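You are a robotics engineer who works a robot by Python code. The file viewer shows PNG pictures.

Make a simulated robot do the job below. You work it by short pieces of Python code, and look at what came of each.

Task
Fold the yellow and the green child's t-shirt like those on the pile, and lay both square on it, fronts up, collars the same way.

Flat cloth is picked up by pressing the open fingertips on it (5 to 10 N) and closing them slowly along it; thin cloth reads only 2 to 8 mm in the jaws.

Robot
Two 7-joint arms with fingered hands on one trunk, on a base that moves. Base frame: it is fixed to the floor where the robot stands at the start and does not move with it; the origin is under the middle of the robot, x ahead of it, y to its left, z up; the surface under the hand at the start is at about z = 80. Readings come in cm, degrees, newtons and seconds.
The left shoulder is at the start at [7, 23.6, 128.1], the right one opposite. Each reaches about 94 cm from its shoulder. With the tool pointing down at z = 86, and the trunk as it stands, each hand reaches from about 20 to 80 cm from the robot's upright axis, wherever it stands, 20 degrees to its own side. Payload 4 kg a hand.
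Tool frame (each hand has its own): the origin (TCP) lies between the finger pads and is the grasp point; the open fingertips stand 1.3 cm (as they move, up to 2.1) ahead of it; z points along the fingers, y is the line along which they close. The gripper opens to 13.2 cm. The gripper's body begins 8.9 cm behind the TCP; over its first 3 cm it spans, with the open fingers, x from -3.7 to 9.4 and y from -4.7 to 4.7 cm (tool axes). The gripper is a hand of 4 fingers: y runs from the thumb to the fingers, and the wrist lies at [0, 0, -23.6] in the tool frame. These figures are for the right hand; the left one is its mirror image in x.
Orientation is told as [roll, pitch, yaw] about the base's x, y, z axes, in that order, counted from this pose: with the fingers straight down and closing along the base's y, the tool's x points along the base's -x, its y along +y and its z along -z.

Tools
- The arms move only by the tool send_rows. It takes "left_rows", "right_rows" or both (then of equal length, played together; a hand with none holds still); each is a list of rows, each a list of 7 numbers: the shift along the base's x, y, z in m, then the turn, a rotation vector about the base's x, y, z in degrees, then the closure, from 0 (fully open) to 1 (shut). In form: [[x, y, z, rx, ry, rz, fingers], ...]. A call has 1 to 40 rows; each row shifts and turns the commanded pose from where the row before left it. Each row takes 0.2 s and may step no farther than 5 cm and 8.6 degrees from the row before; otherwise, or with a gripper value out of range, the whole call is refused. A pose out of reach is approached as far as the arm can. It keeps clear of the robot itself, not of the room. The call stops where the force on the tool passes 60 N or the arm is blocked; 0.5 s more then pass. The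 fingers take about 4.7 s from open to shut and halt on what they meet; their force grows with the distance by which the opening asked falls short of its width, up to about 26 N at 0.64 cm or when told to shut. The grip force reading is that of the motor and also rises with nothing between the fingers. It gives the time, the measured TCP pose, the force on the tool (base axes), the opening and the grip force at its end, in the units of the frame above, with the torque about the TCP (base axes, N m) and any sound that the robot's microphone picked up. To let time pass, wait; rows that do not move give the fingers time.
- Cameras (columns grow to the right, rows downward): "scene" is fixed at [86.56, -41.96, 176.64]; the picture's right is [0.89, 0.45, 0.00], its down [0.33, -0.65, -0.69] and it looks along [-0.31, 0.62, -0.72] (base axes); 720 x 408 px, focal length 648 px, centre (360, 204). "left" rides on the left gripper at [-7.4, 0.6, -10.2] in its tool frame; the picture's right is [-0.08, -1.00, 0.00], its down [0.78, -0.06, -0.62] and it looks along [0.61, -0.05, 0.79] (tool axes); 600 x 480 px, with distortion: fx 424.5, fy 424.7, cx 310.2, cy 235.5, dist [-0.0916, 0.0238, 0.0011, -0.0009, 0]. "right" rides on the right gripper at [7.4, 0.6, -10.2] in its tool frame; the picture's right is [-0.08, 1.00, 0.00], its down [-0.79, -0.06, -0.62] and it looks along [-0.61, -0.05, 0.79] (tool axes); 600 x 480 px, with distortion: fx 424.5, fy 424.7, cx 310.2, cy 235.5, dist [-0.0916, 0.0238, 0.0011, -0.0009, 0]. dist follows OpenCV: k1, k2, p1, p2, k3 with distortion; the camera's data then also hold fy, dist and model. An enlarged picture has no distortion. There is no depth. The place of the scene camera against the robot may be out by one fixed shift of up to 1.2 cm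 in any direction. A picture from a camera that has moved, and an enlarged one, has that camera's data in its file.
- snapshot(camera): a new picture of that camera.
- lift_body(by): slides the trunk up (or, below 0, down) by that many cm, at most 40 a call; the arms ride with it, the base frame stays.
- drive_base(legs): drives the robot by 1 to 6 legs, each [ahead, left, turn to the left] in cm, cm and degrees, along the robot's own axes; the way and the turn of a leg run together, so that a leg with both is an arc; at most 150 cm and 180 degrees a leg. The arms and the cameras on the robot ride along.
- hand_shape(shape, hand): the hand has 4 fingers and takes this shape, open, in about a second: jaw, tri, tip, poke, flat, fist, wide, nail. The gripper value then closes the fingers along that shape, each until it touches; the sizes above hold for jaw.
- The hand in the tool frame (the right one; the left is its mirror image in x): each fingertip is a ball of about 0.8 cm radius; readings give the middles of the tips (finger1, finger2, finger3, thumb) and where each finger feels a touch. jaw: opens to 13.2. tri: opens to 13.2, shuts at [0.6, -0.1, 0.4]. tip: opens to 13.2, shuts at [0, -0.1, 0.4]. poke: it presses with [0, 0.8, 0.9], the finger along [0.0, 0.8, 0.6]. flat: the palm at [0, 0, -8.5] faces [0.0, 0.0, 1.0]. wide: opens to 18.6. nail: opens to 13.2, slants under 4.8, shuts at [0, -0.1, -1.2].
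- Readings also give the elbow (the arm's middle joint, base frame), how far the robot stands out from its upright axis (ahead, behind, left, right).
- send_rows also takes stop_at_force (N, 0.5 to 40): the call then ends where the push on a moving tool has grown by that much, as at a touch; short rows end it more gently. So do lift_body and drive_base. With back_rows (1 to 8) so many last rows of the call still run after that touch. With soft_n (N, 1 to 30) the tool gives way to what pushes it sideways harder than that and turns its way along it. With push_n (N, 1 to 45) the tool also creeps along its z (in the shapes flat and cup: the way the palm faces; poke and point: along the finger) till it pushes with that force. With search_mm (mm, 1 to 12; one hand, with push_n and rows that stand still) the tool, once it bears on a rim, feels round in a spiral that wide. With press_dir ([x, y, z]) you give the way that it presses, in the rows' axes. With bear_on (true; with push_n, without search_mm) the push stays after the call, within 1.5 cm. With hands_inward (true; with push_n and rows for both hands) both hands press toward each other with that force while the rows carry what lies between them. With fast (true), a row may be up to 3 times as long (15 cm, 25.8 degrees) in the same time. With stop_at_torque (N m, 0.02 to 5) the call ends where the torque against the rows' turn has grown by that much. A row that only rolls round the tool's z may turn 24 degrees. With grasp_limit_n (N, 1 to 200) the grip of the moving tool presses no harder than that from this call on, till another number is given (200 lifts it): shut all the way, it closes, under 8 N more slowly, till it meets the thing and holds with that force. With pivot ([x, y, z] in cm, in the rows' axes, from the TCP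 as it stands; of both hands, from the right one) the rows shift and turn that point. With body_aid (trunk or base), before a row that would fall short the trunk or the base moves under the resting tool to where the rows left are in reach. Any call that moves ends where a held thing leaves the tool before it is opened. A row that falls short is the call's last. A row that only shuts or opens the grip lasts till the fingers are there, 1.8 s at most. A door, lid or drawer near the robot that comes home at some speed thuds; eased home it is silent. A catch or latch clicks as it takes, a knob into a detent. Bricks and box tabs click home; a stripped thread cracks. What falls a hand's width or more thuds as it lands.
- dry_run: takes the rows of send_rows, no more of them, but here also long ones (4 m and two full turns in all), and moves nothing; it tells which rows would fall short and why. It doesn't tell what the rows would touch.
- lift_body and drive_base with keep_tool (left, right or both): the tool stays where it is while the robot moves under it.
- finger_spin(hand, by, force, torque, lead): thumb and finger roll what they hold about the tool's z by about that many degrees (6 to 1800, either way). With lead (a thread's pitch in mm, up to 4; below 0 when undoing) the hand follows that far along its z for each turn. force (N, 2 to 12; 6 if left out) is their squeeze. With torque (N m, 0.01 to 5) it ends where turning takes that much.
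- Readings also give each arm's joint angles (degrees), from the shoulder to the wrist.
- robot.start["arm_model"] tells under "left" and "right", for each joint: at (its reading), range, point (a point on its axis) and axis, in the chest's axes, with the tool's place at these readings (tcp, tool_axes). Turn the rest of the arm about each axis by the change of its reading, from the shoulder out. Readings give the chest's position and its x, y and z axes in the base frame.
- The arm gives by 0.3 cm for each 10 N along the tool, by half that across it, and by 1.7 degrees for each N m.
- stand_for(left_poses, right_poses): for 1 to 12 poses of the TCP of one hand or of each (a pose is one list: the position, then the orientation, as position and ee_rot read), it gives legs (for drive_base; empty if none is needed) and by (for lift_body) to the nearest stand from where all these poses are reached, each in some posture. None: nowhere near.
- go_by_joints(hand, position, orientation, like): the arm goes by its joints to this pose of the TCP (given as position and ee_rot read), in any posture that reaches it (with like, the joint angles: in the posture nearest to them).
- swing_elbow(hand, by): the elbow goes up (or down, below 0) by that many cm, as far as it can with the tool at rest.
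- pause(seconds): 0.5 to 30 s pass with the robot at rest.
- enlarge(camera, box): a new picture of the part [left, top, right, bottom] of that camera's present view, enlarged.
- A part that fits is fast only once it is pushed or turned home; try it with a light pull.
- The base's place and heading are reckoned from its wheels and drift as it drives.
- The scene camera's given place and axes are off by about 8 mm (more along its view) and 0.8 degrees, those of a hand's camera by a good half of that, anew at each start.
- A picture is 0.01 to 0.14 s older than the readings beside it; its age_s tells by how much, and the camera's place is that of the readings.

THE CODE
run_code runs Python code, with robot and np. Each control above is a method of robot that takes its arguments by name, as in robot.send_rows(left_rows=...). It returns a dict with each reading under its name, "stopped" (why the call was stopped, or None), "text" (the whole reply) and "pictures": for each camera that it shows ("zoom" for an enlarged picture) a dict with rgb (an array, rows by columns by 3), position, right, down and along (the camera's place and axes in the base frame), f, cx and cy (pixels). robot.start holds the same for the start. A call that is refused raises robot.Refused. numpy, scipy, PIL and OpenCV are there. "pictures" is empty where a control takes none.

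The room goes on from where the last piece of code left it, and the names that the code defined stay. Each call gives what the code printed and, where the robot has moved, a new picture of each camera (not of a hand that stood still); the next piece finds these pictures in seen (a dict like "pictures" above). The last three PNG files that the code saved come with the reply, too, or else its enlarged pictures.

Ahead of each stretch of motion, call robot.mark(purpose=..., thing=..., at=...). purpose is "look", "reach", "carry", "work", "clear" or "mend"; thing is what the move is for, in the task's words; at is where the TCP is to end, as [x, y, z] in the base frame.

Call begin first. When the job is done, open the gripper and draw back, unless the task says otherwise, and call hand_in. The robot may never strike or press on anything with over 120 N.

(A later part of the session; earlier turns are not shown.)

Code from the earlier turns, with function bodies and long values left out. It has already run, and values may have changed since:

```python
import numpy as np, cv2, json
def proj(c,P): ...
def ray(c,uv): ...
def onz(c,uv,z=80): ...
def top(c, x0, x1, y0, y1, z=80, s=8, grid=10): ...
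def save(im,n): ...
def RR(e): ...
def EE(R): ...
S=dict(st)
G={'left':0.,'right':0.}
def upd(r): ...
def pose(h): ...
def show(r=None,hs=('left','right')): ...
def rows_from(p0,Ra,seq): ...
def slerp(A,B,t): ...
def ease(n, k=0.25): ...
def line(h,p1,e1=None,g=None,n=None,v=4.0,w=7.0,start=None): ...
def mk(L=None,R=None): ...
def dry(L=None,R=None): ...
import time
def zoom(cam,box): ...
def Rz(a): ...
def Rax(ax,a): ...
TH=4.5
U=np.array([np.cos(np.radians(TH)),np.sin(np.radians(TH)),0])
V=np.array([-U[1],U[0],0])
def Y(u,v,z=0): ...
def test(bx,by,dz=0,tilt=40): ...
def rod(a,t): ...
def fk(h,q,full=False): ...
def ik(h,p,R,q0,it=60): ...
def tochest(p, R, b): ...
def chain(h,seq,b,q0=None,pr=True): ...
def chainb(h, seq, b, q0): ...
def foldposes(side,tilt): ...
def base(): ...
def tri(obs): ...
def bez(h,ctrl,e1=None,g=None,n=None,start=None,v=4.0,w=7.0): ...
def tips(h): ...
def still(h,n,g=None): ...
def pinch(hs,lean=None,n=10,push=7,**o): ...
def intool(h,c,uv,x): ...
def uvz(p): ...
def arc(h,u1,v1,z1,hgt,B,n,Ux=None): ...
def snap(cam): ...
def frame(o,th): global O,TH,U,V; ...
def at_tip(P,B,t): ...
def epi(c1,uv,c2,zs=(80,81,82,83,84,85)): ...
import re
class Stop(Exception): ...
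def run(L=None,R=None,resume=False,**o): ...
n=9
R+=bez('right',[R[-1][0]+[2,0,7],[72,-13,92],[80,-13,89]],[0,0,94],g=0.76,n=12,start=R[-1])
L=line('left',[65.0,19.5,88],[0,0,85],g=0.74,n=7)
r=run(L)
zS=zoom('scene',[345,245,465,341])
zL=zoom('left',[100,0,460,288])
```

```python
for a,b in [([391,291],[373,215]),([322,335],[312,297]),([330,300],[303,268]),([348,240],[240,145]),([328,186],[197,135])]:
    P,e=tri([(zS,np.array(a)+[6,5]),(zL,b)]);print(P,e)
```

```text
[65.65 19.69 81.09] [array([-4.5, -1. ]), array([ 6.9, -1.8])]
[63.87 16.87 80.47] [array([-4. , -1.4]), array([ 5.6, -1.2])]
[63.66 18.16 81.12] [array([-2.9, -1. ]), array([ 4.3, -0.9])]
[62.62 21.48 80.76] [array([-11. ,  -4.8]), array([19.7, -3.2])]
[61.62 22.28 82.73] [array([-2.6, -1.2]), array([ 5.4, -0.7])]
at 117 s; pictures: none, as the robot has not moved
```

```python
L=line('left',[64.6,19.8,81.85],[1.5,0,78],g=0.77,n=5)
L+=line('left',L[-1][0],g=1,n=7,start=L[-1]);L+=[L[-1]]*3
r=run(L,resume=True,grasp_limit_n=11);show(r,['left'])
if S['left_grip_width']>0.15:
    L=bez('left',[Y(0,37.5,10),Y(-7,37.5,15.5),Y(-11.5,37.5,16.2)],[0,0,80],n=12)
    r=dry(L)
    if 'every row' in r['text']:
        r=run(L);show(r,['left'])
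z=zoom('scene',[290,200,490,313]);save(z['rgb'],'z1.png')
```

```text
left p [64.65, 19.79, 81.88] e [1.6, -0.1, 78.0] F [-0.3, 0.0, 0.4] w 0.51 gf 11.2 q [80.4, 37.0, -119.7, 105.3, -58.1, -15.3, -36.3] elb [58.2, 42.3, 128.67]
t 121.3 base [22.68, -0.34, 0.2] chest [23.19, 0.0, 135.11]
every row is in reach
left fingertips at the last pose, as now bent (base frame): [[51.9, 20.7, 95.9], [50.9, 18.5, 95.7], [51.2, 16.1, 95.9], [52.6, 18.2, 96.1]]
left p [52.14, 18.32, 96.21] e [0.1, 0.0, 79.7] F [0.2, 0.0, -0.1] w 0.0 gf 11.0 q [96.7, 40.7, -118.3, 144.2, -71.4, -16.1, -0.9] elb [57.62, 44.2, 137.0]
t 124.3 base [22.68, -0.34, 0.2] chest [23.17, 0.02, 135.17]
at 124 s; pictures: scene, left, z1.png
```

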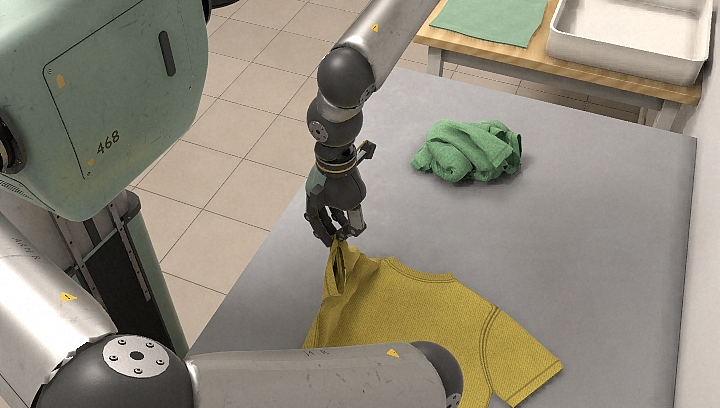

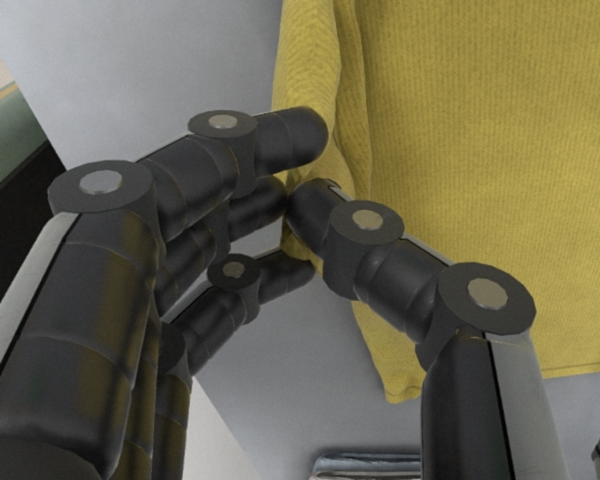

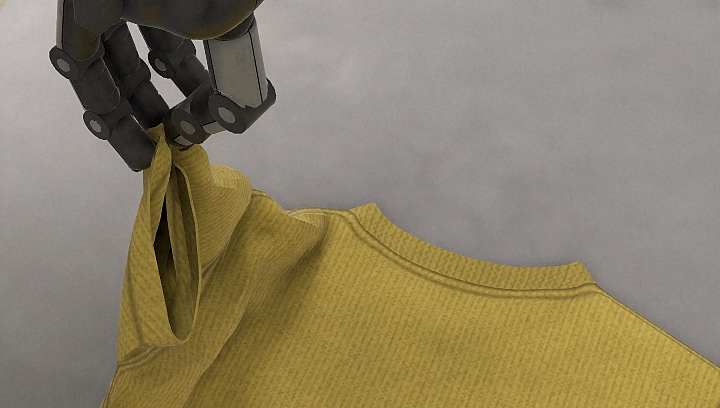

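```python
L=bez('left',[Y(-9,37,13.5),Y(1,36.6,11.5),Y(4.0,36.2,3.2)],Rax(V,35)@RR([0,0,72]),n=14)
r=dry(L)
if 'every row' in r['text']:
    robot.mark(purpose='work',thing='yellow t-shirt, lay the near sleeve flat',at=list(L[-1][0]))
    r=run(L);show(r,['left'])
z=zoom('scene',[290,240,490,353]);save(z['rgb'],'z1.png')
zs=zoom('scene',[250,204,610,408]);save(top(zs,40,100,-10,45,z=81,s=12,grid=5),'t1.png')
```

```text
every row is in reach
left fingertips at the last pose, as now bent (base frame): [[67.8, 20.3, 82.6], [66.2, 18.5, 83.3], [66.7, 16.0, 83.5], [67.8, 17.9, 82.8]]
left p [67.66, 18.03, 83.14] e [33.0, 12.2, 75.8] F [-0.5, 0.1, -0.2] w 0.0 gf 10.5 q [80.5, 11.6, -130.9, 57.8, -71.3, 40.9, -64.3] elb [63.31, 28.23, 127.4]
t 128.1 base [22.68, -0.34, 0.2] chest [23.23, -0.07, 135.06]
at 128 s; pictures: scene, left, z1.png, t1.png
```

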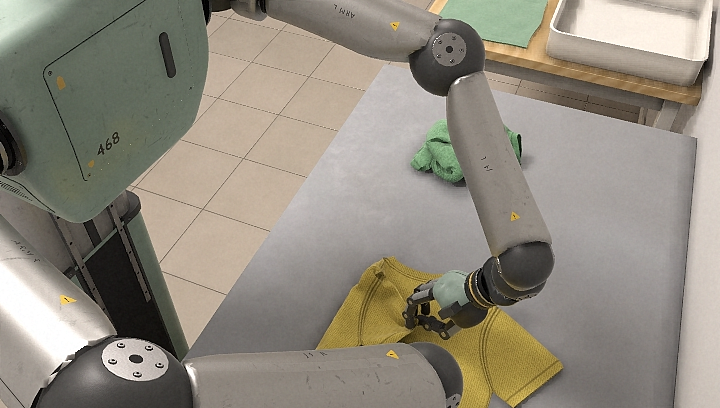

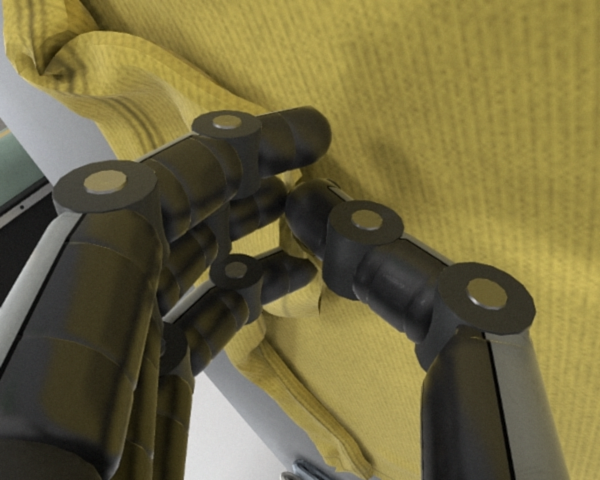

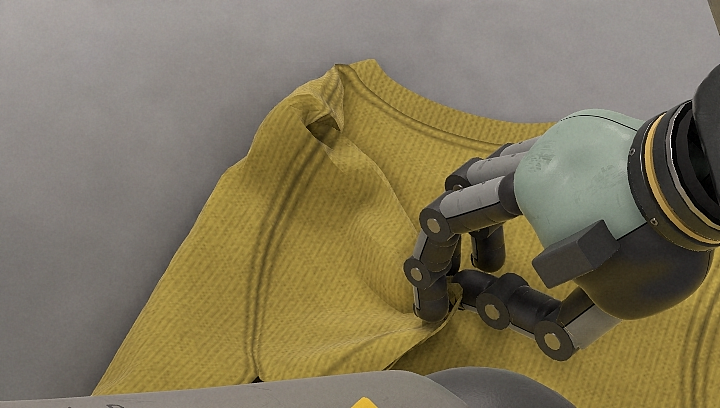

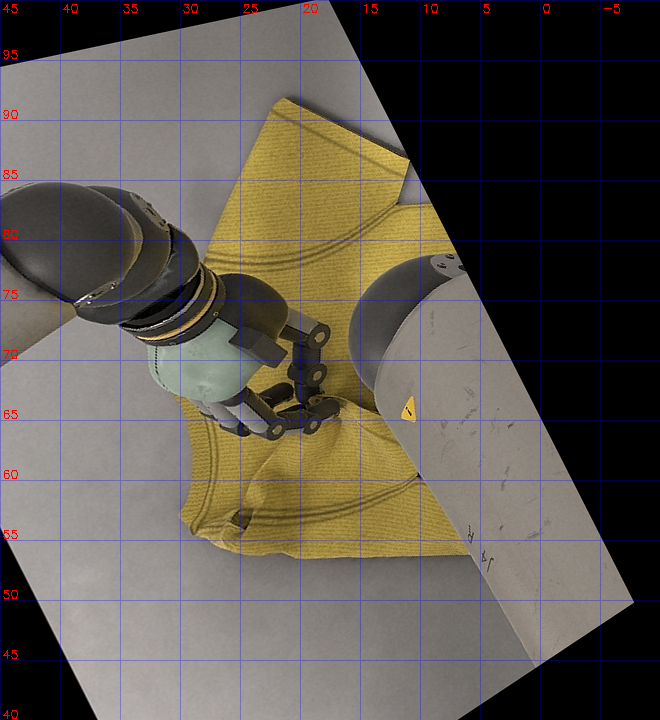

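```python
L=line('left',Y(5.5,35.2,2.9),n=3)
L+=line('left',L[-1][0]+U*0.6+[0,0,0.9],g=0.78,n=7,start=L[-1])
r=run(L,resume=True)
robot.mark(purpose='reach',thing='yellow t-shirt, far cuff and hem corner',at=[88.5,20.5,82])
L=bez('left',[pose('left')[0]+[2,0,6],[80,20,91],[87,21,87]],[1.5,0,66],g=0.78,n=11)
R=line('right',[82.3,-13.6,86.0],[1.5,0,93],g=0.78,n=11)
r=dry(L,R)
if 'every row' in r['text']:
    r=run(L,R,resume=True);show(r)
z=zoom('scene',[290,240,490,353]);save(z['rgb'],'z1.png')
zs=zoom('scene',[250,204,610,408]);save(top(zs,40,100,-10,45,z=80.7,s=12,grid=5),'t1.png')
```

```text
every row is in reach
left fingertips at the last pose, as now bent (base frame): [[85.9, 24.0, 86.6], [84.9, 22.0, 86.6], [84.0, 19.9, 86.6], [89.2, 20.1, 86.6]]
right fingertips at the last pose, as now bent (base frame): [[80.0, -16.0, 85.6], [79.9, -13.7, 85.6], [79.7, -11.4, 85.6], [84.8, -13.5, 85.5]]
left p [86.94, 21.06, 87.0] e [1.6, 0.3, 65.9] F [-0.3, 0.1, 0.3] w 2.89 gf 0.0 q [87.5, 15.9, -125.7, 55.6, -58.7, 18.1, -69.0] elb [63.6, 30.69, 131.89]
right p [82.32, -13.59, 85.93] e [1.4, -0.2, 93.2] F [-0.2, 0.2, 0.5] w 3.03 gf 0.1 q [88.7, 14.0, -125.7, 68.9, -56.0, 12.1, -34.4] elb [64.0, -29.41, 132.61]
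t 133.9 base [22.68, -0.34, 0.2] chest [23.3, -0.01, 135.16]
at 134 s; pictures: scene, right, left, z1.png, t1.png
```

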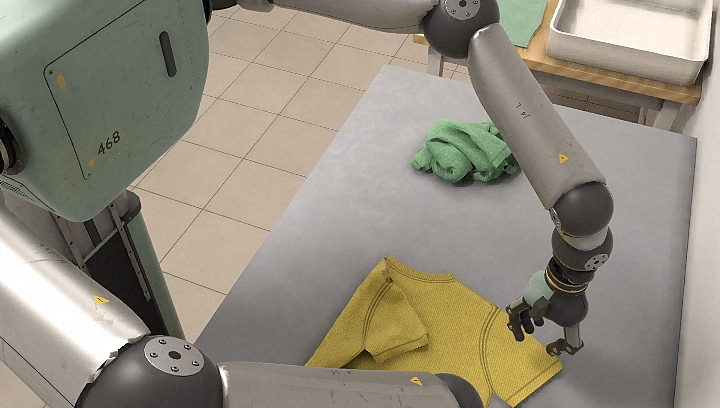

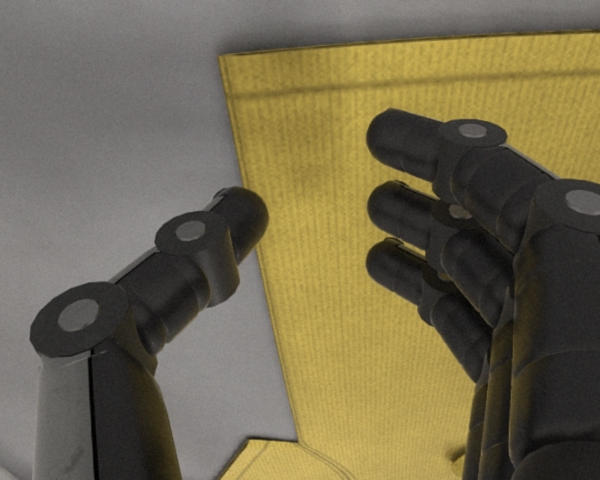

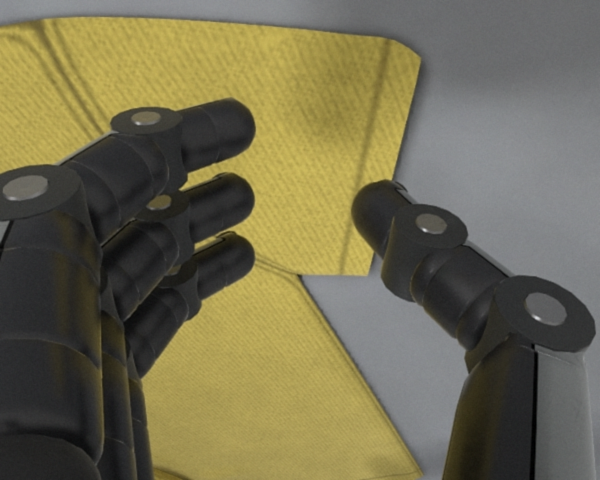

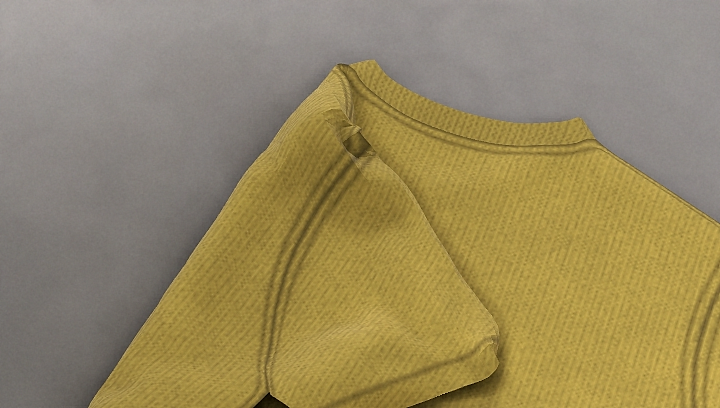

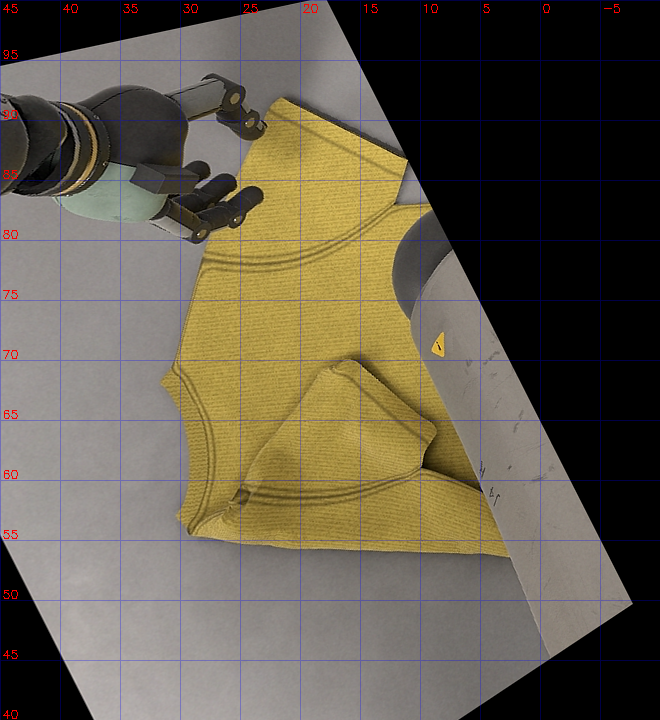

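```python
pr=onz(seen['right'],[[219,55],[262,270],[298,440],[598,30]],80.3);pl=onz(seen['left'],[[421,60],[368,276],[298,274],[395,38]],80.4);print(pr,pl)
def edge_grasp(A_,B_,along,inward,sign,sep=4.5,ins=0.15):
    d=(B_-A_)[:3]*[1,1,0];d/=np.linalg.norm(d);n=np.array([-d[1],d[0],0]);n*=np.sign(n@inward)
    ty=n*sign   # sign +1: fingers inside, thumb at the edge
    off=(2.35 if sign>0 else 2.15)*sep/4.5
    return A_+along*d+(ins+off)*n, np.degrees(np.arctan2(-ty[0],ty[1]))
gR,yR=edge_grasp(pr[0],pr[1],2.7,-U,1);gL,yL=edge_grasp(pl[0],pl[1],2.2,-U,1);print(gR,yR,gL,yL)
def down(hs,force=6,n=7):
    r=upd(robot.send_rows(**{h+'_rows':still(h,n) for h in hs},push_n=force,press_dir=[0,0,-1]))
    for h in hs:
        A=pose(h)[1];M=np.array(S[h+'_moment'])@A;F=np.array(S[h+'_force'])@A
        print(h,'z',S[h+'_position'][2],'F',S[h+'_force'],'cop y',round(100*M[0]/F[2],2) if abs(F[2])>1 else None,'cop x',round(-100*M[1]/F[2],2) if abs(F[2])>1 else None)
    return r
L=line('left',[gL[0],gL[1],82.0],[1.8,0,yL],n=5);R=line('right',[gR[0],gR[1],82.0],[1.8,0,yR],n=5)
r=run(L,R);r=down(['left','right'])
```

```text
[[ 85.42 -16.94  80.3 ]
 [ 84.82  -6.48  80.3 ]
 [ 83.75  11.71  80.3 ]
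 [ 71.66 -17.66  80.3 ]] [[91.7  22.45 80.4 ]
 [86.82 12.12 80.4 ]
 [83.27 13.46 80.4 ]
 [90.94 23.55 80.4 ]]
[ 82.77 -14.39  80.3 ] 93.30154246194905 [88.5  21.53 80.4 ] 64.69888318585546
left z 81.4 F [-0.5, -0.2, 6.4] cop y -2.17 cop x -0.15
right z 81.64 F [0.3, 0.2, 7.7] cop y -1.55 cop x 0.22
at 137 s; pictures: scene, right, left
```

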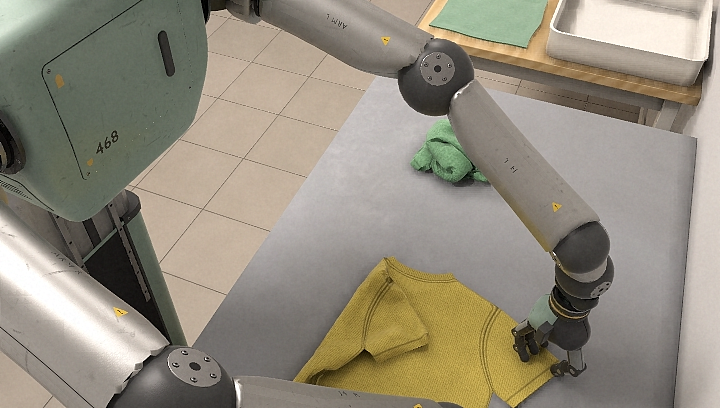

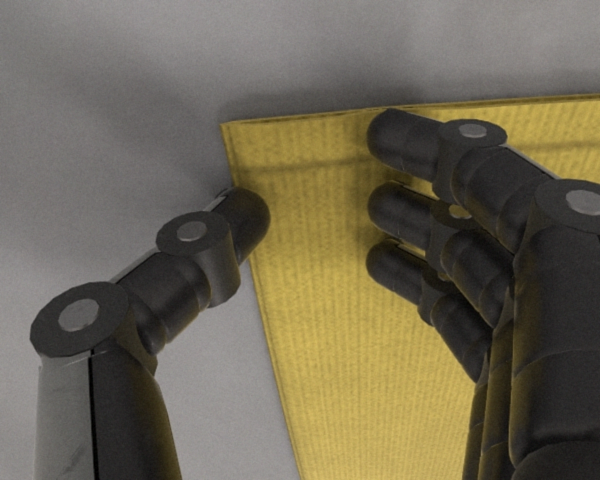

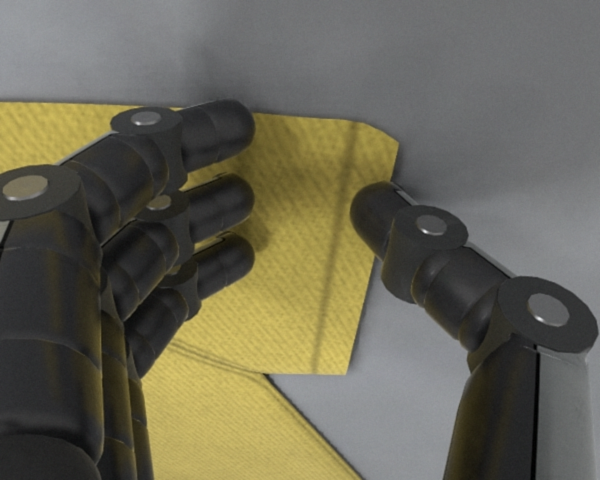

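```python
def pinch2(hs,lean,anchor,n=9,push=6,lim=11):
    kw={}
    for h in hs:
        A=pose(h)[1];rows=[]
        if lean.get(h): rows+=[[0,0,0,*map(float,A[:,0]*lean[h]),G[h]]]*1+[[0,0,0,0,0,0,G[h]]]
        elif any(lean.values()): rows+=[[0,0,0,0,0,0,G[h]]]*2
        d=A[:,1]*[1,1,0]*anchor[h]/100/n
        rows+=[[*map(float,d),0,0,0,float(g)] for g in np.linspace(G[h],1,n+1)[1:]]+[[0,0,0,0,0,0,1.0]]*2
        kw[h+'_rows']=rows
    while True:
        r=upd(robot.send_rows(**kw,push_n=push,press_dir=[0,0,-1],grasp_limit_n=lim))
        if r.get('stopped'):
            print('STOPPED',r['stopped']);k=re.search(r'row (\d+)',r['stopped'])
            if k and 'left the tool' in r['stopped']:
                kw={a:v[int(k.group(1)):] for a,v in kw.items()}
                if len(list(kw.values())[0]): continue
        break
    for h in hs:G[h]=1.0;print(h,S[h+'_position'],'w',S[h+'_grip_width'],'gf',S[h+'_grip_force'],S[h+'_fingertips'],S[h+'_force'])
    return r
robot.mark(purpose='work',thing='yellow t-shirt, pinch far cuff and hem corner',at=list(pose('left')[0]))
r=pinch2(['left','right'],{'left':1.4,'right':1.0},{'left':1.2,'right':1.2})
z=zoom('right',[200,80,440,272]);save(z['rgb'],'z1.png')
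z=zoom('left',[180,80,420,272]);save(z['rgb'],'z2.png')
```

```text
left [87.54, 21.99, 81.2] w 0.85 gf 11.1 [[-2.23, 0.72, 0.26], [-0.03, 1.03, 0.39], [2.27, 0.72, 0.28], [-0.04, -0.84, 0.01]] [0.7, -0.8, 7.0]
right [81.71, -14.43, 81.43] w 0.85 gf 10.6 [[2.3, 0.61, 0.28], [-0.03, 1.11, 0.37], [-2.31, 0.81, 0.24], [0.01, -0.61, 0.04]] [0.9, 0.2, 6.7]
at 140 s; pictures: scene, right, left, z1.png, z2.png
```

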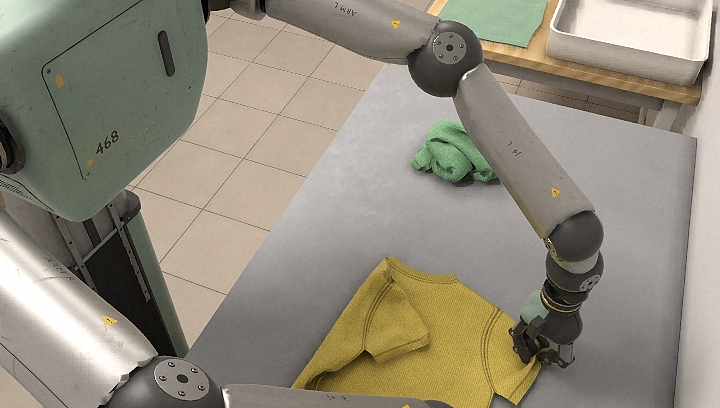

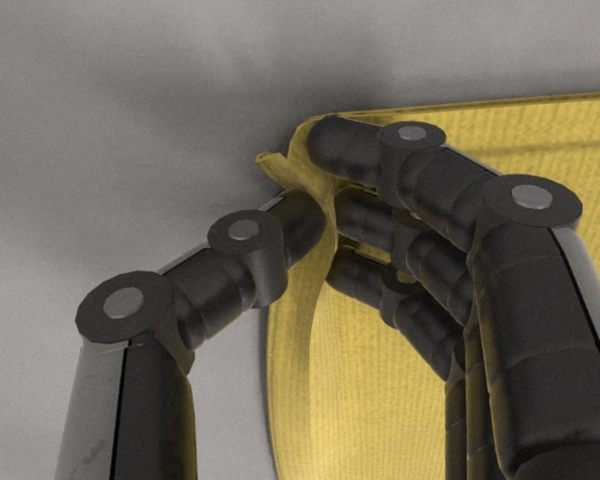

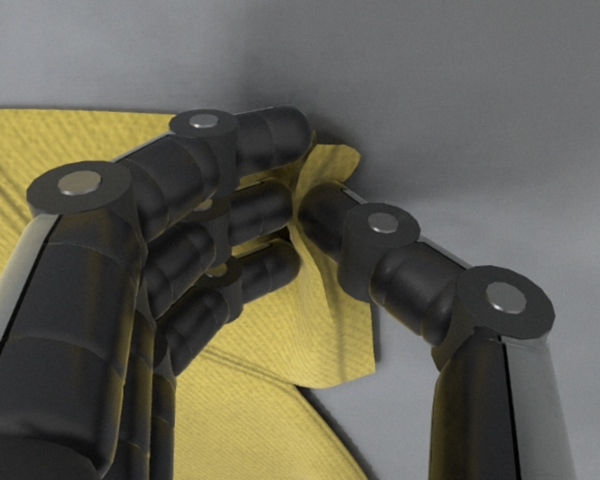

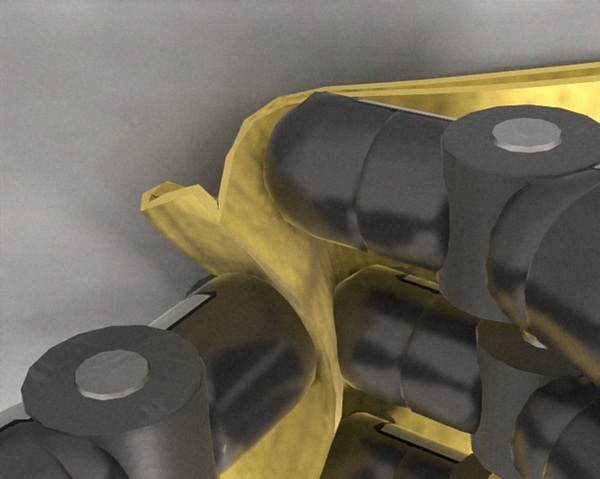

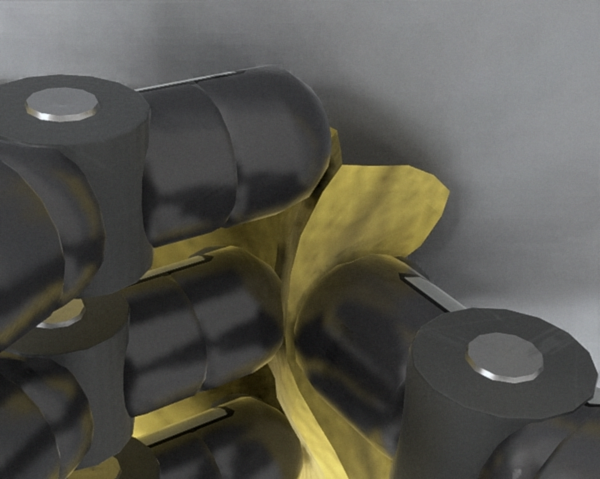

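```python
frame((66.9,-18.1),4.2)
print(uvz(pose('left')[0]),uvz(pose('right')[0]))
n=24
for tl,tr in((55,55),(48,52),(42,50),(35,45)):
    L=arc('left',-2.7,38.2,3.7,9.6,Rax(V,-tl)@RR([0,0,118]),n)
    R=arc('right',5.0,2.8,3.0,3.0,Rax(V,-tr)@RR([0,0,94]),n)
    r=dry(L,R);print(tl,tr)
    if 'every row' in r['text']: break
if 'every row' in r['text']:
    robot.mark(purpose='work',thing='yellow t-shirt, fold far side over',at=list(L[-1][0]))
    r=run(L,R);show(r)
    z=zoom('scene',[320,240,520,353]);save(z['rgb'],'z1.png')
    zs=zoom('scene',[250,204,610,408]);save(top(zs,40,100,-10,45,z=81,s=12,grid=5),'t1.png')
```

```text
[23.52 38.47  1.2 ] [15.04  2.58  1.43]
every row is in reach
left fingertips at the last pose, as now bent (base frame): [[60.6, 21.6, 81.9], [61.2, 19.5, 82.4], [62.0, 17.5, 83.4], [61.8, 20.2, 83.9]]
right fingertips at the last pose, as now bent (base frame): [[71.6, -17.4, 82.2], [71.2, -15.1, 81.7], [71.1, -12.8, 82.0], [71.9, -15.0, 83.3]]
55 55
left p [61.37, 19.81, 83.39] e [-52.8, 19.1, 108.6] F [0.0, 0.3, 0.0] w 0.0 gf 10.4 q [12.4, 43.6, -97.6, 115.1, 83.2, -42.5, -131.8] elb [34.98, 45.2, 108.5]
right p [71.55, -15.0, 82.86] e [-54.8, 0.0, 94.3] F [1.2, -0.5, 2.5] w 0.48 gf 11.1 q [63.3, 29.8, -146.5, 106.3, 65.2, -65.8, -106.3] elb [56.21, -39.3, 118.99]
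t 146.7 base [22.68, -0.34, 0.2] chest [22.93, -0.03, 135.23]
at 147 s; pictures: scene, right, left, z1.png, t1.png
```

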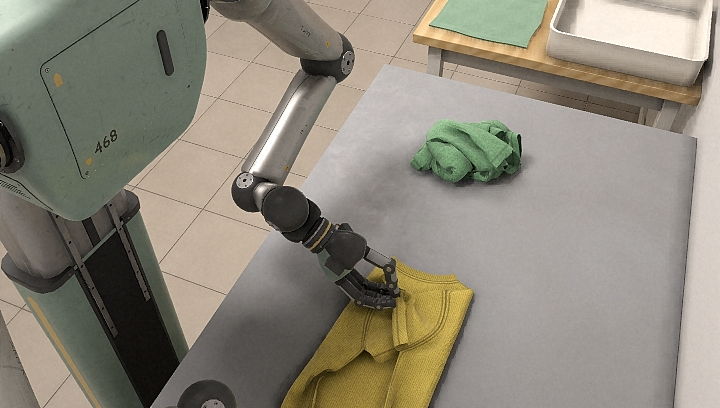

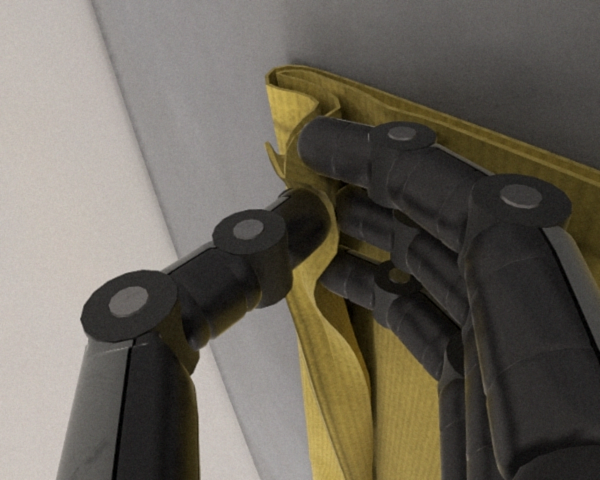

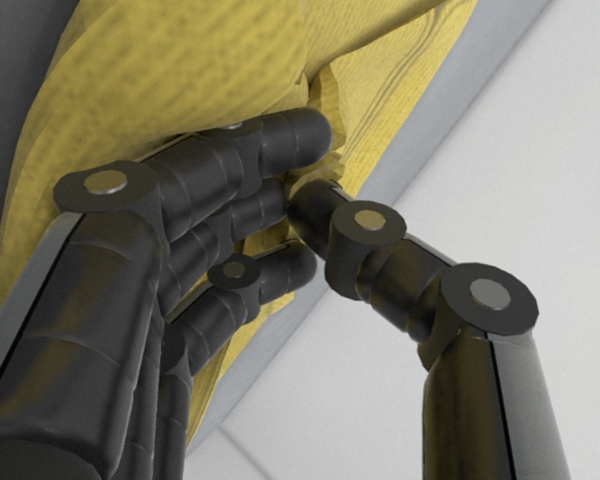

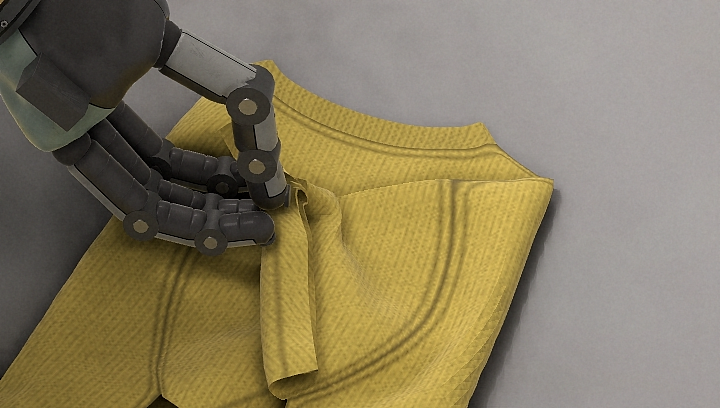

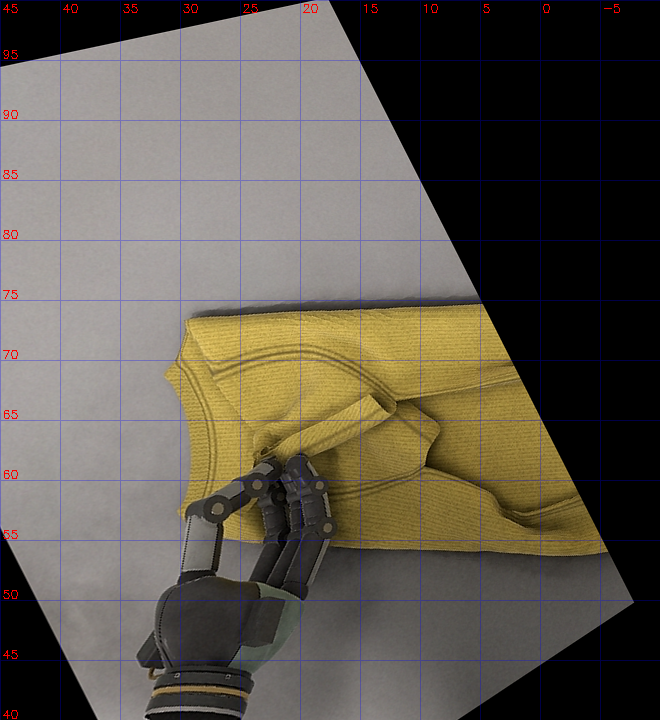

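```python
robot.mark(purpose='clear',thing='yellow t-shirt, let go of the far side',at=[60,28,93])
L=line('left',pose('left')[0]+[-0.5,0,1.0],g=0.80,n=6);R=line('right',pose('right')[0]+[-0.5,0,1.0],g=0.80,n=6)
L+=line('left',L[-1][0]+[-3.5,0.5,2.5],g=.76,n=3,start=L[-1]);R+=line('right',R[-1][0]+[-3,0,3],g=.76,n=3,start=R[-1])
L+=bez('left',[L[-1][0]+[0,0,5],[58,30,93]],[0,0,110],g=0.72,n=11,start=L[-1])
R+=bez('right',[R[-1][0]+[-1,0,4],[63,-18,92]],[0,0,94],g=0.72,n=11,start=R[-1])
r=dry(L,R)
if 'every row' in r['text']:
    r=run(L,R,resume=True);show(r)
    zs=zoom('scene',[250,204,610,408]);save(top(zs,40,100,-10,45,z=81,s=12,grid=5),'t1.png')
```

```text
left hand would fall short: row 19, 20 (row 19: joint 6, 7 at its end (1 is at the shoulder); short by 0.7 cm and 3.0 degrees; another posture of the arm reaches the last pose; with body_aid the robot looks for a place from which the rows are in reach)
right hand would fall short: row 20 (row 20: joint 6, 7 at its end (1 is at the shoulder); short by 0.4 cm and 2.0 degrees; another posture of the arm reaches the last pose; with body_aid the robot looks for a place from which the rows are in reach)
left fingertips at the last pose, as now bent (base frame): [[57.0, 32.1, 92.7], [56.8, 29.6, 92.4], [58.6, 27.8, 92.7], [58.4, 30.2, 92.8]]
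right fingertips at the last pose, as now bent (base frame): [[62.7, -20.4, 91.6], [61.7, -18.1, 91.4], [62.2, -15.8, 91.6], [63.4, -18.0, 92.0]]
at 147 s; pictures: scene
```

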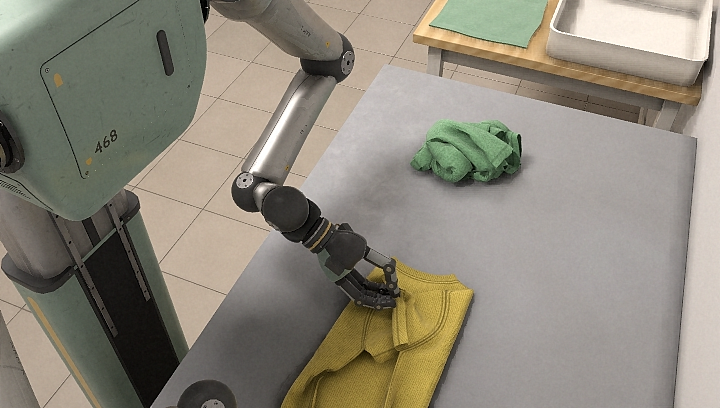

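```python
L=L[:9];R=R[:9]
L+=line('left',L[-1][0]+[-2,2,6],n=3,start=L[-1]);R+=line('right',R[-1][0]+[-2,-1,6],n=3,start=R[-1])
r=dry(L,R)
if 'every row' in r['text']:
    r=run(L,R,resume=True);show(r)
    zs=zoom('scene',[250,204,610,408]);save(top(zs,40,100,-10,45,z=81,s=12,grid=5),'t1.png')
    z=zoom('scene',[260,250,540,408]);save(z['rgb'],'z1.png')
```

```text
every row is in reach
left fingertips at the last pose, as now bent (base frame): [[54.8, 24.4, 91.8], [55.2, 21.9, 91.6], [56.2, 20.3, 93.3], [55.8, 22.6, 93.1]]
right fingertips at the last pose, as now bent (base frame): [[66.2, -18.3, 92.3], [65.7, -16.1, 91.5], [65.7, -13.8, 92.2], [66.3, -16.0, 93.2]]
left p [55.4, 22.36, 92.85] e [-52.8, 19.3, 108.5] F [0.1, 0.1, 0.1] w 3.06 gf 0.1 q [-25.2, 47.0, -63.5, 139.7, 76.0, -29.5, -155.4] elb [19.79, 46.98, 111.21]
right p [66.02, -16.06, 92.8] e [-54.8, -0.2, 94.3] F [1.3, -0.6, 2.0] w 3.06 gf 0.1 q [28.2, 46.7, -103.2, 130.3, 83.5, -53.3, -165.5] elb [41.41, -46.71, 111.8]
t 149.7 base [22.68, -0.34, 0.2] chest [22.84, -0.03, 135.08]
at 150 s; pictures: scene, right, left, t1.png, z1.png
```

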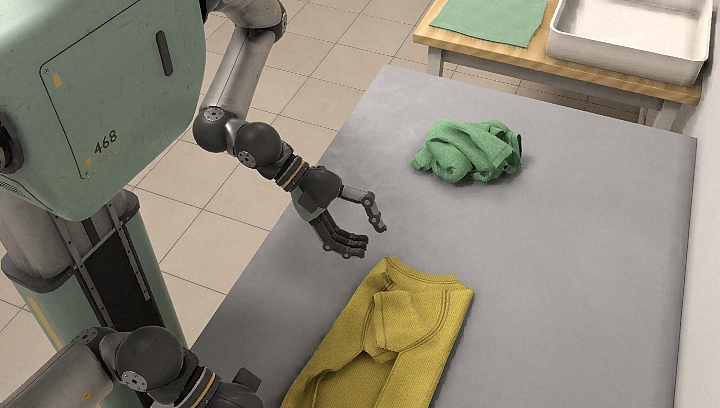

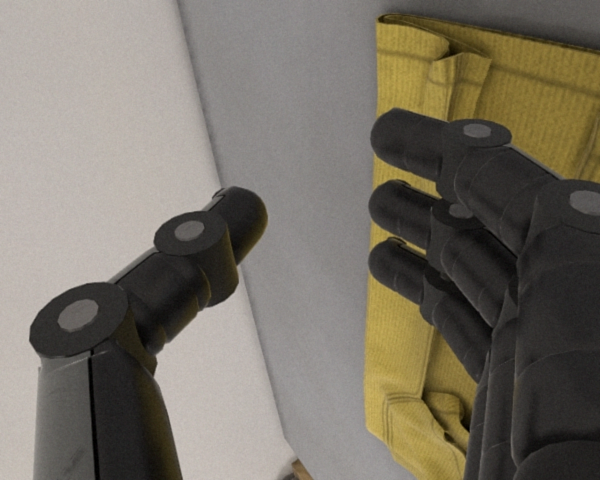

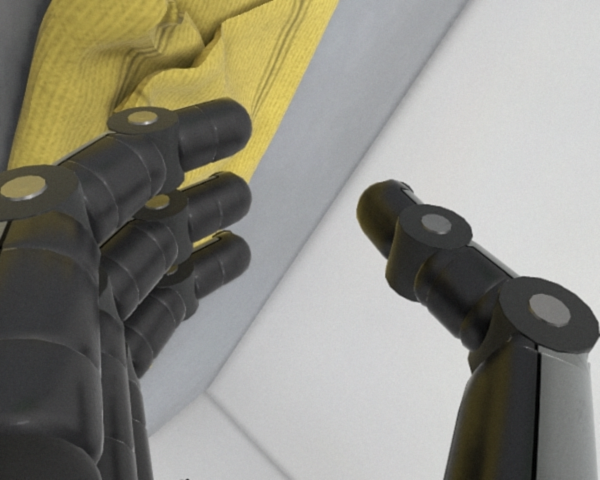

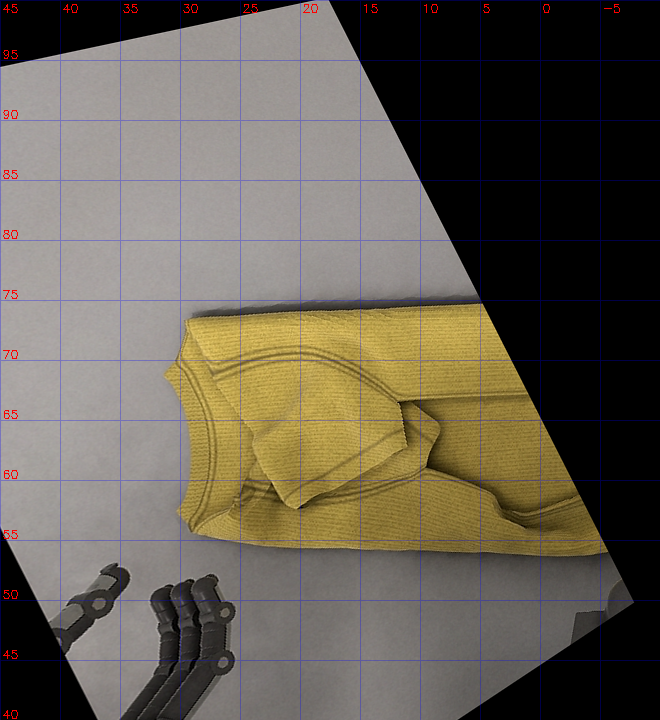

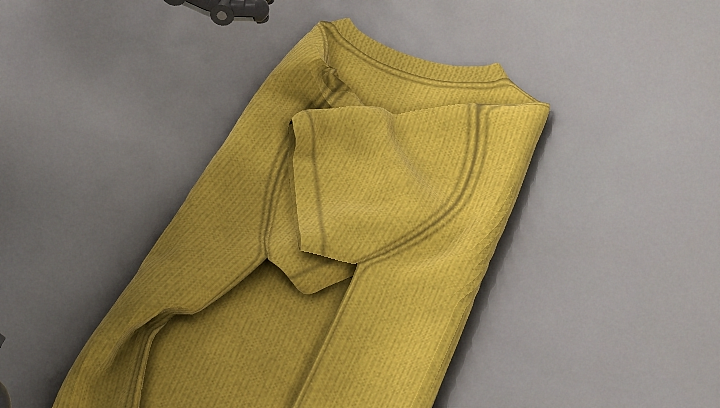

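```python
def segdist(a,b,c,d):
    t=np.linspace(0,1,12)[:,None];P=a+(b-a)*t;Q=c+(d-c)*t
    return np.linalg.norm(P[:,None]-Q[None],axis=2).min()
def armgap(ql,qr):
    pl,Al,L_,_=fk('left',ql,True);pr,Ar,R_,_=fk('right',qr,True)
    sl=[(L_[1],L_[3]),(L_[3],L_[4]),(L_[4],L_[5]),(L_[5],pl-Al[:,2]*18)];sr=[(R_[1],R_[3]),(R_[3],R_[4]),(R_[4],R_[5]),(R_[5],pr-Ar[:,2]*18)]
    return min(segdist(*a,*b) for a in sl for b in sr)
def halfposes(tilt,sp=10):
    L=[];R=[]
    for v,z,t in((2.5,8,0),(2.5,1.5,0),(8,10,.15),(18,14,.4),(30,14,.7),(40,9,.9),(44,4.5,1)):
        L.append((Y(6.3,v,z),Rax(U,-tilt*t)@Rax(V,sp)@RR([0,0,TH])));R.append((Y(-7,v,z),Rax(U,-tilt*t)@Rax(V,-sp)@RR([0,0,TH])))
    return L,R
L,R=halfposes(45);print(L[-1][1][:,2],L[0][1][:,2])
for b in [(22.7,-.3,0,135),(22.7,8,0,135),(22.7,15,0,135),(22.7,22,0,135),(22.7,20,-20,135),(22.7,28,-30,135),(28,10,0,135),(28,20,-10,135)]:
    o=chain('left',L,b,[90,20,-120,80,-60,10,-120],pr=False);o2=chain('right',R,b,[80,30,-120,110,-60,-20,80],pr=False)
    print(b,[f"{m:.0f}" if e<.3 else 'X' for e,m,q in o],[f"{m:.0f}" if e<.3 else 'X' for e,m,q in o2],[round(armgap(a[2],c[2])) for a,c in zip(o,o2)])
    print('   ',o[0][2],o[-1][2],o2[-1][2])
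```

```text
[-0.12 -0.71 -0.7 ] [-0.17 -0.01 -0.98]
(22.7, -0.3, 0, 135) ['X', 'X', '18', '24', '30', '27', '23'] ['16', '19', '14', '8', 'X', 'X', 'X'] [17, 20, 17, 20, 13, 24, 28]
    [  82.71  -23.   -129.25   36.6   -64.16   33.5  -104.3 ] [  73.35   54.16 -117.61   76.82  -33.21   43.2  -149.34] [  29.5   -23.    -77.08   23.31   -9.67 -115.    -14.12]
(22.7, 8, 0, 135) ['X', 'X', '0', '25', '31', '35', '29'] ['16', '25', '12', '12', 'X', 'X', 'X'] [29, 32, 15, 20, 16, 15, 25]
    [  83.01  -23.   -147.     28.43  -36.94   55.92  -76.68] [  69.28   50.5  -110.15   83.21  -33.58   33.38 -143.43] [  43.62  -23.    -39.98    2.    -84.   -115.     64.03]
(22.7, 15, 0, 135) ['X', 'X', 'X', '21', '32', '41', '34'] ['17', '26', '12', '12', '0', 'X', 'X'] [39, 39, 25, 19, 19, 13, 19]
    [  73.61  -23.   -147.      5.74   -4.51   70.41  -45.77] [  66.62   45.25 -105.88   85.89  -33.4    26.36 -138.49] [ 43.02 -23.   -89.44   9.55 -84.   -75.94  93.52]
(22.7, 22, 0, 135) ['X', 'X', 'X', '8', '32', '42', '38'] ['21', '30', '13', '9', '7', 'X', 'X'] [42, 42, 36, 17, 20, 15, 14]
    [  71.48  -23.   -147.      2.     -2.48   69.34  -39.  ] [  64.78   38.43 -103.1    86.16  -33.15   20.47 -133.92] [  70.88  -23.   -141.15   62.41  -84.      4.8   102.02]
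(22.7, 20, -20, 135) ['X', 'X', '9', '25', '34', '36', '37'] ['21', '26', '16', '13', 'X', 'X', 'X'] [26, 24, 18, 20, 17, 18, 34]
    [  77.36  -23.   -147.     11.78   -4.62   70.12  -39.89] [  48.96   68.5   -91.97  101.15  -25.82   17.18 -135.26] [  30.05  -23.    -66.14    2.    -84.   -115.     95.8 ]
(22.7, 28, -30, 135) ['X', 'X', '7', '26', '34', '31', '37'] ['22', '26', '18', '14', 'X', 'X', 'X'] [21, 21, 18, 20, 19, 18, 36]
    [  80.03  -19.97 -147.     16.32   -2.07   67.51  -32.43] [  40.52   71.78  -86.73  106.75  -18.59    9.37 -129.29] [  22.09  -23.    -80.96    2.    -84.   -115.    108.81]
(28, 10, 0, 135) ['X', 'X', '3', '25', '31', '37', '29'] ['8', '18', '5', '12', 'X', 'X', 'X'] [30, 33, 17, 19, 16, 13, 29]
    [  83.89  -23.   -137.24   37.26  -55.86   39.78  -87.19] [  63.4    55.81 -104.49   94.49  -34.47   24.59 -143.5 ] [ 33.49 -23.   -92.23   2.   -84.   -85.91 114.62]
(28, 20, -10, 135) ['X', 'X', 'X', '25', '33', '34', '36'] ['18', '27', '11', '9', 'X', 'X', 'X'] [37, 33, 21, 20, 18, 13, 16]
    [  79.87  -23.   -147.     20.16  -20.45   62.11  -52.18] [  52.6    59.56  -94.9   103.69  -29.95   12.19 -136.32] [  58.83  -23.   -139.32   57.55  -84.     -7.7   105.26]
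at 150 s; pictures: none, as the robot has not moved
```

```python
SEEDS=[[90,20,-120,80,-60,10],[75,45,-115,110,-55,-20],[80,0,-125,60,-65,35]]
def best_ik(h,p,R,b):
    res=[]
    for s in SEEDS:
        for j7 in(-110,0,110):
            q,e,mg,el=ik(h,*tochest(p,R,b),s+[j7],it=45)
            if e<.3 and q[4]<20: res.append((mg,q))
    return max(res,key=lambda a:a[0]) if res else (-1,None)
def pair(pl,pr,b):
    a=best_ik('left',*pl,b);c=best_ik('right',*pr,b)
    g=armgap(a[1],c[1]) if a[1] is not None and c[1] is not None else -1
    return round(a[0]),round(c[0]),round(g),a[1],c[1]
t0=time.time()
for name,v,z,tilt,ys in(('start',2.5,1.5,0,(-22,-15,-8,-2)),('end',44,4.5,45,(24,30,36,42))):
    for y in ys:
        b=(22.7,y,0,135)
        o1=pair((Y(6.3,v,z),Rax(U,-tilt)@Rax(V,7)@RR([0,0,TH])),(Y(-7,v,z),Rax(U,-tilt)@Rax(V,-7)@RR([0,0,TH])),b)
        o2=pair((Y(-7,v,z),Rax(U,-tilt)@Rax(V,-7)@RR([0,0,TH+180])),(Y(6.3,v,z),Rax(U,-tilt)@Rax(V,7)@RR([0,0,TH+180])),b)
        print(name,y,'Lfar',o1[:3],'Lnear',o2[:3])
print(time.time()-t0)
```

```text
start -22 Lfar (20, 15, 16) Lnear (17, 11, 13)
start -15 Lfar (19, 17, 15) Lnear (16, 19, 14)
start -8 Lfar (11, 18, 14) Lnear (14, 20, 15)
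start -2 Lfar (0, 19, 15) Lnear (9, 20, 14)
end 24 Lfar (41, -1, -1) Lnear (26, -1, -1)
end 30 Lfar (44, -1, -1) Lnear (29, -1, -1)
end 36 Lfar (46, -1, -1) Lnear (33, -1, -1)
end 42 Lfar (37, 0, 18) Lnear (39, -1, -1)
3.3914546966552734
at 150 s; pictures: none, as the robot has not moved
```

```python
for hd in(-25,-40):
  for name,v,z,tilt,ys in(('start',2.5,1.5,0,(0,10,20,28)),('end35',44,4.5,35,(40,50,60,68)),('end45',44,4.5,45,(50,60,68))):
    for y in ys:
        b=(20,y,hd,135)
        o1=pair((Y(6.3,v,z),Rax(U,-tilt)@Rax(V,7)@RR([0,0,TH])),(Y(-7,v,z),Rax(U,-tilt)@Rax(V,-7)@RR([0,0,TH])),b)
        print(hd,name,y,'Lfar',o1[:3])
print('side by side')
for name,x,z,tilt in(('a',62,81.5,0),('a',55,81.5,0),('a',48,81.5,0),('e',50,84.5,45),('e',44,84.5,45),('e',38,84.5,45),('e',50,84.5,30),('e',42,84.5,30),('e',36,84.5,30)):
    for cz in(135,143):
        o=pair((np.array([x,6.5,z]),Rax([0,1,0],-tilt)@Rax([1,0,0],-7)@RR([0,0,90])),(np.array([x,-6.5,z]),Rax([0,1,0],-tilt)@Rax([1,0,0],7)@RR([0,0,90])),(0,0,0,cz))
        print(name,x,tilt,cz,o[:3],o[4])
```

```text
-25 start 0 Lfar (20, 20, 18)
-25 start 10 Lfar (11, 23, 15)
-25 start 20 Lfar (-1, 25, -1)
-25 start 28 Lfar (-1, 27, -1)
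-25 end35 40 Lfar (47, -1, -1)
-25 end35 50 Lfar (49, 2, 18)
-25 end35 60 Lfar (37, 5, 17)
-25 end35 68 Lfar (20, 6, 16)
-25 end45 50 Lfar (52, -1, -1)
-25 end45 60 Lfar (42, 6, 18)
-25 end45 68 Lfar (27, 13, 18)
-40 start 0 Lfar (22, 17, 18)
-40 start 10 Lfar (21, 22, 18)
-40 start 20 Lfar (15, 24, 15)
-40 start 28 Lfar (-1, 26, -1)
-40 end35 40 Lfar (36, 0, 18)
-40 end35 50 Lfar (45, -1, -1)
-40 end35 60 Lfar (52, 4, 18)
-40 end35 68 Lfar (46, 8, 18)
-40 end45 50 Lfar (45, 4, 18)
-40 end45 60 Lfar (55, 11, 18)
-40 end45 68 Lfar (50, 18, 18)
side by side
a 62 0 135 (25, 25, 17) [  74.5     6.18 -109.68   46.24  -59.34    8.06  -46.11]
a 62 0 143 (15, 16, 16) [  64.92   -7.5  -127.5    19.09  -48.24   25.2   -46.3 ]
a 55 0 135 (26, 26, 17) [  74.86   16.62 -108.44   71.51  -58.33   -2.72  -34.75]
a 55 0 143 (30, 30, 17) [  64.78   11.35 -106.61   55.75  -53.75   -3.91  -44.94]
a 48 0 135 (26, 26, 17) [  73.62   22.66 -108.38   88.49  -58.49  -11.3   -26.33]
a 48 0 143 (31, 31, 17) [  63.11   19.18 -106.33   75.07  -53.26  -13.92  -36.99]
e 50 45 135 (34, 34, 17) [  46.76   37.42 -104.47  110.5    19.93  -65.4   -97.67]
e 50 45 143 (21, 22, 17) [  56.26   27.2  -125.32   96.49   18.67  -60.31  -76.08]
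e 44 45 135 (8, 6, 17) [  78.93   16.81 -140.51  117.22  -18.87  -75.44  -22.59]
e 44 45 143 (0, -1, -1) None
e 38 45 135 (19, 19, 16) [  66.46   16.22 -128.44  119.79  -62.71  -86.49   10.11]
e 38 45 143 (-1, -1, -1) None
e 50 30 135 (37, 36, 17) [ 53.76  34.58 -90.58 107.68 -46.01 -56.55 -45.67]
e 50 30 143 (48, 47, 17) [ 48.36  32.27 -97.23  96.62 -23.3  -53.17 -62.98]
e 42 30 135 (26, 26, 17) [  60.63   33.35 -106.13  118.48  -48.03  -63.64  -28.29]
e 42 30 143 (37, 37, 17) [  48.23   34.79 -107.4   107.19  -13.28  -61.71  -63.1 ]
e 36 30 135 (20, 20, 17) [  62.52   27.84 -113.98  124.17  -59.08  -70.38   -8.  ]
e 36 30 143 (31, 31, 17) [  37.8    37.67 -108.04  112.88   12.68  -67.38  -88.04]
at 150 s; pictures: none, as the robot has not moved
```

```python
robot.mark(purpose='reach',thing='yellow t-shirt, both ends of the strip, to turn it',at=[66,-10,92])
for h,tp in(('right',[66.3,-11,93]),('left',[63.5,23,93])):
    mg,q=best_ik(h,np.array(tp),RR([0,0,94]),base());print(mg,q)
    try:
        r=upd(robot.go_by_joints(hand=h,position=tp,orientation=[0,0,94],like=[float(a) for a in q]))
    except robot.Refused as e: print('refused',e)
show(r)
```

```text
17.51407039650691 [  93.64   26.26 -115.65  111.76  -66.49   -5.46  -10.21]
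14.820108333295636 [  91.52   48.56 -114.46  120.83  -69.18  -10.62  -16.14]
left p [63.57, 23.02, 93.0] e [0.1, 0.1, 93.8] F [-0.3, 0.2, 0.3] w 3.06 gf 0.0 q [90.1, 49.4, -111.8, 121.6, -71.2, -11.3, -15.9] elb [54.39, 48.0, 133.98]
right p [66.32, -10.94, 93.04] e [0.2, 0.2, 93.9] F [0.2, 0.0, 0.3] w 3.09 gf 0.1 q [93.8, 26.4, -115.2, 112.4, -67.1, -5.6, -9.5] elb [62.1, -36.41, 135.9]
t 158.6 base [22.68, -0.34, 0.2] chest [23.16, -0.0, 135.07]
at 159 s; pictures: scene, right, left
```

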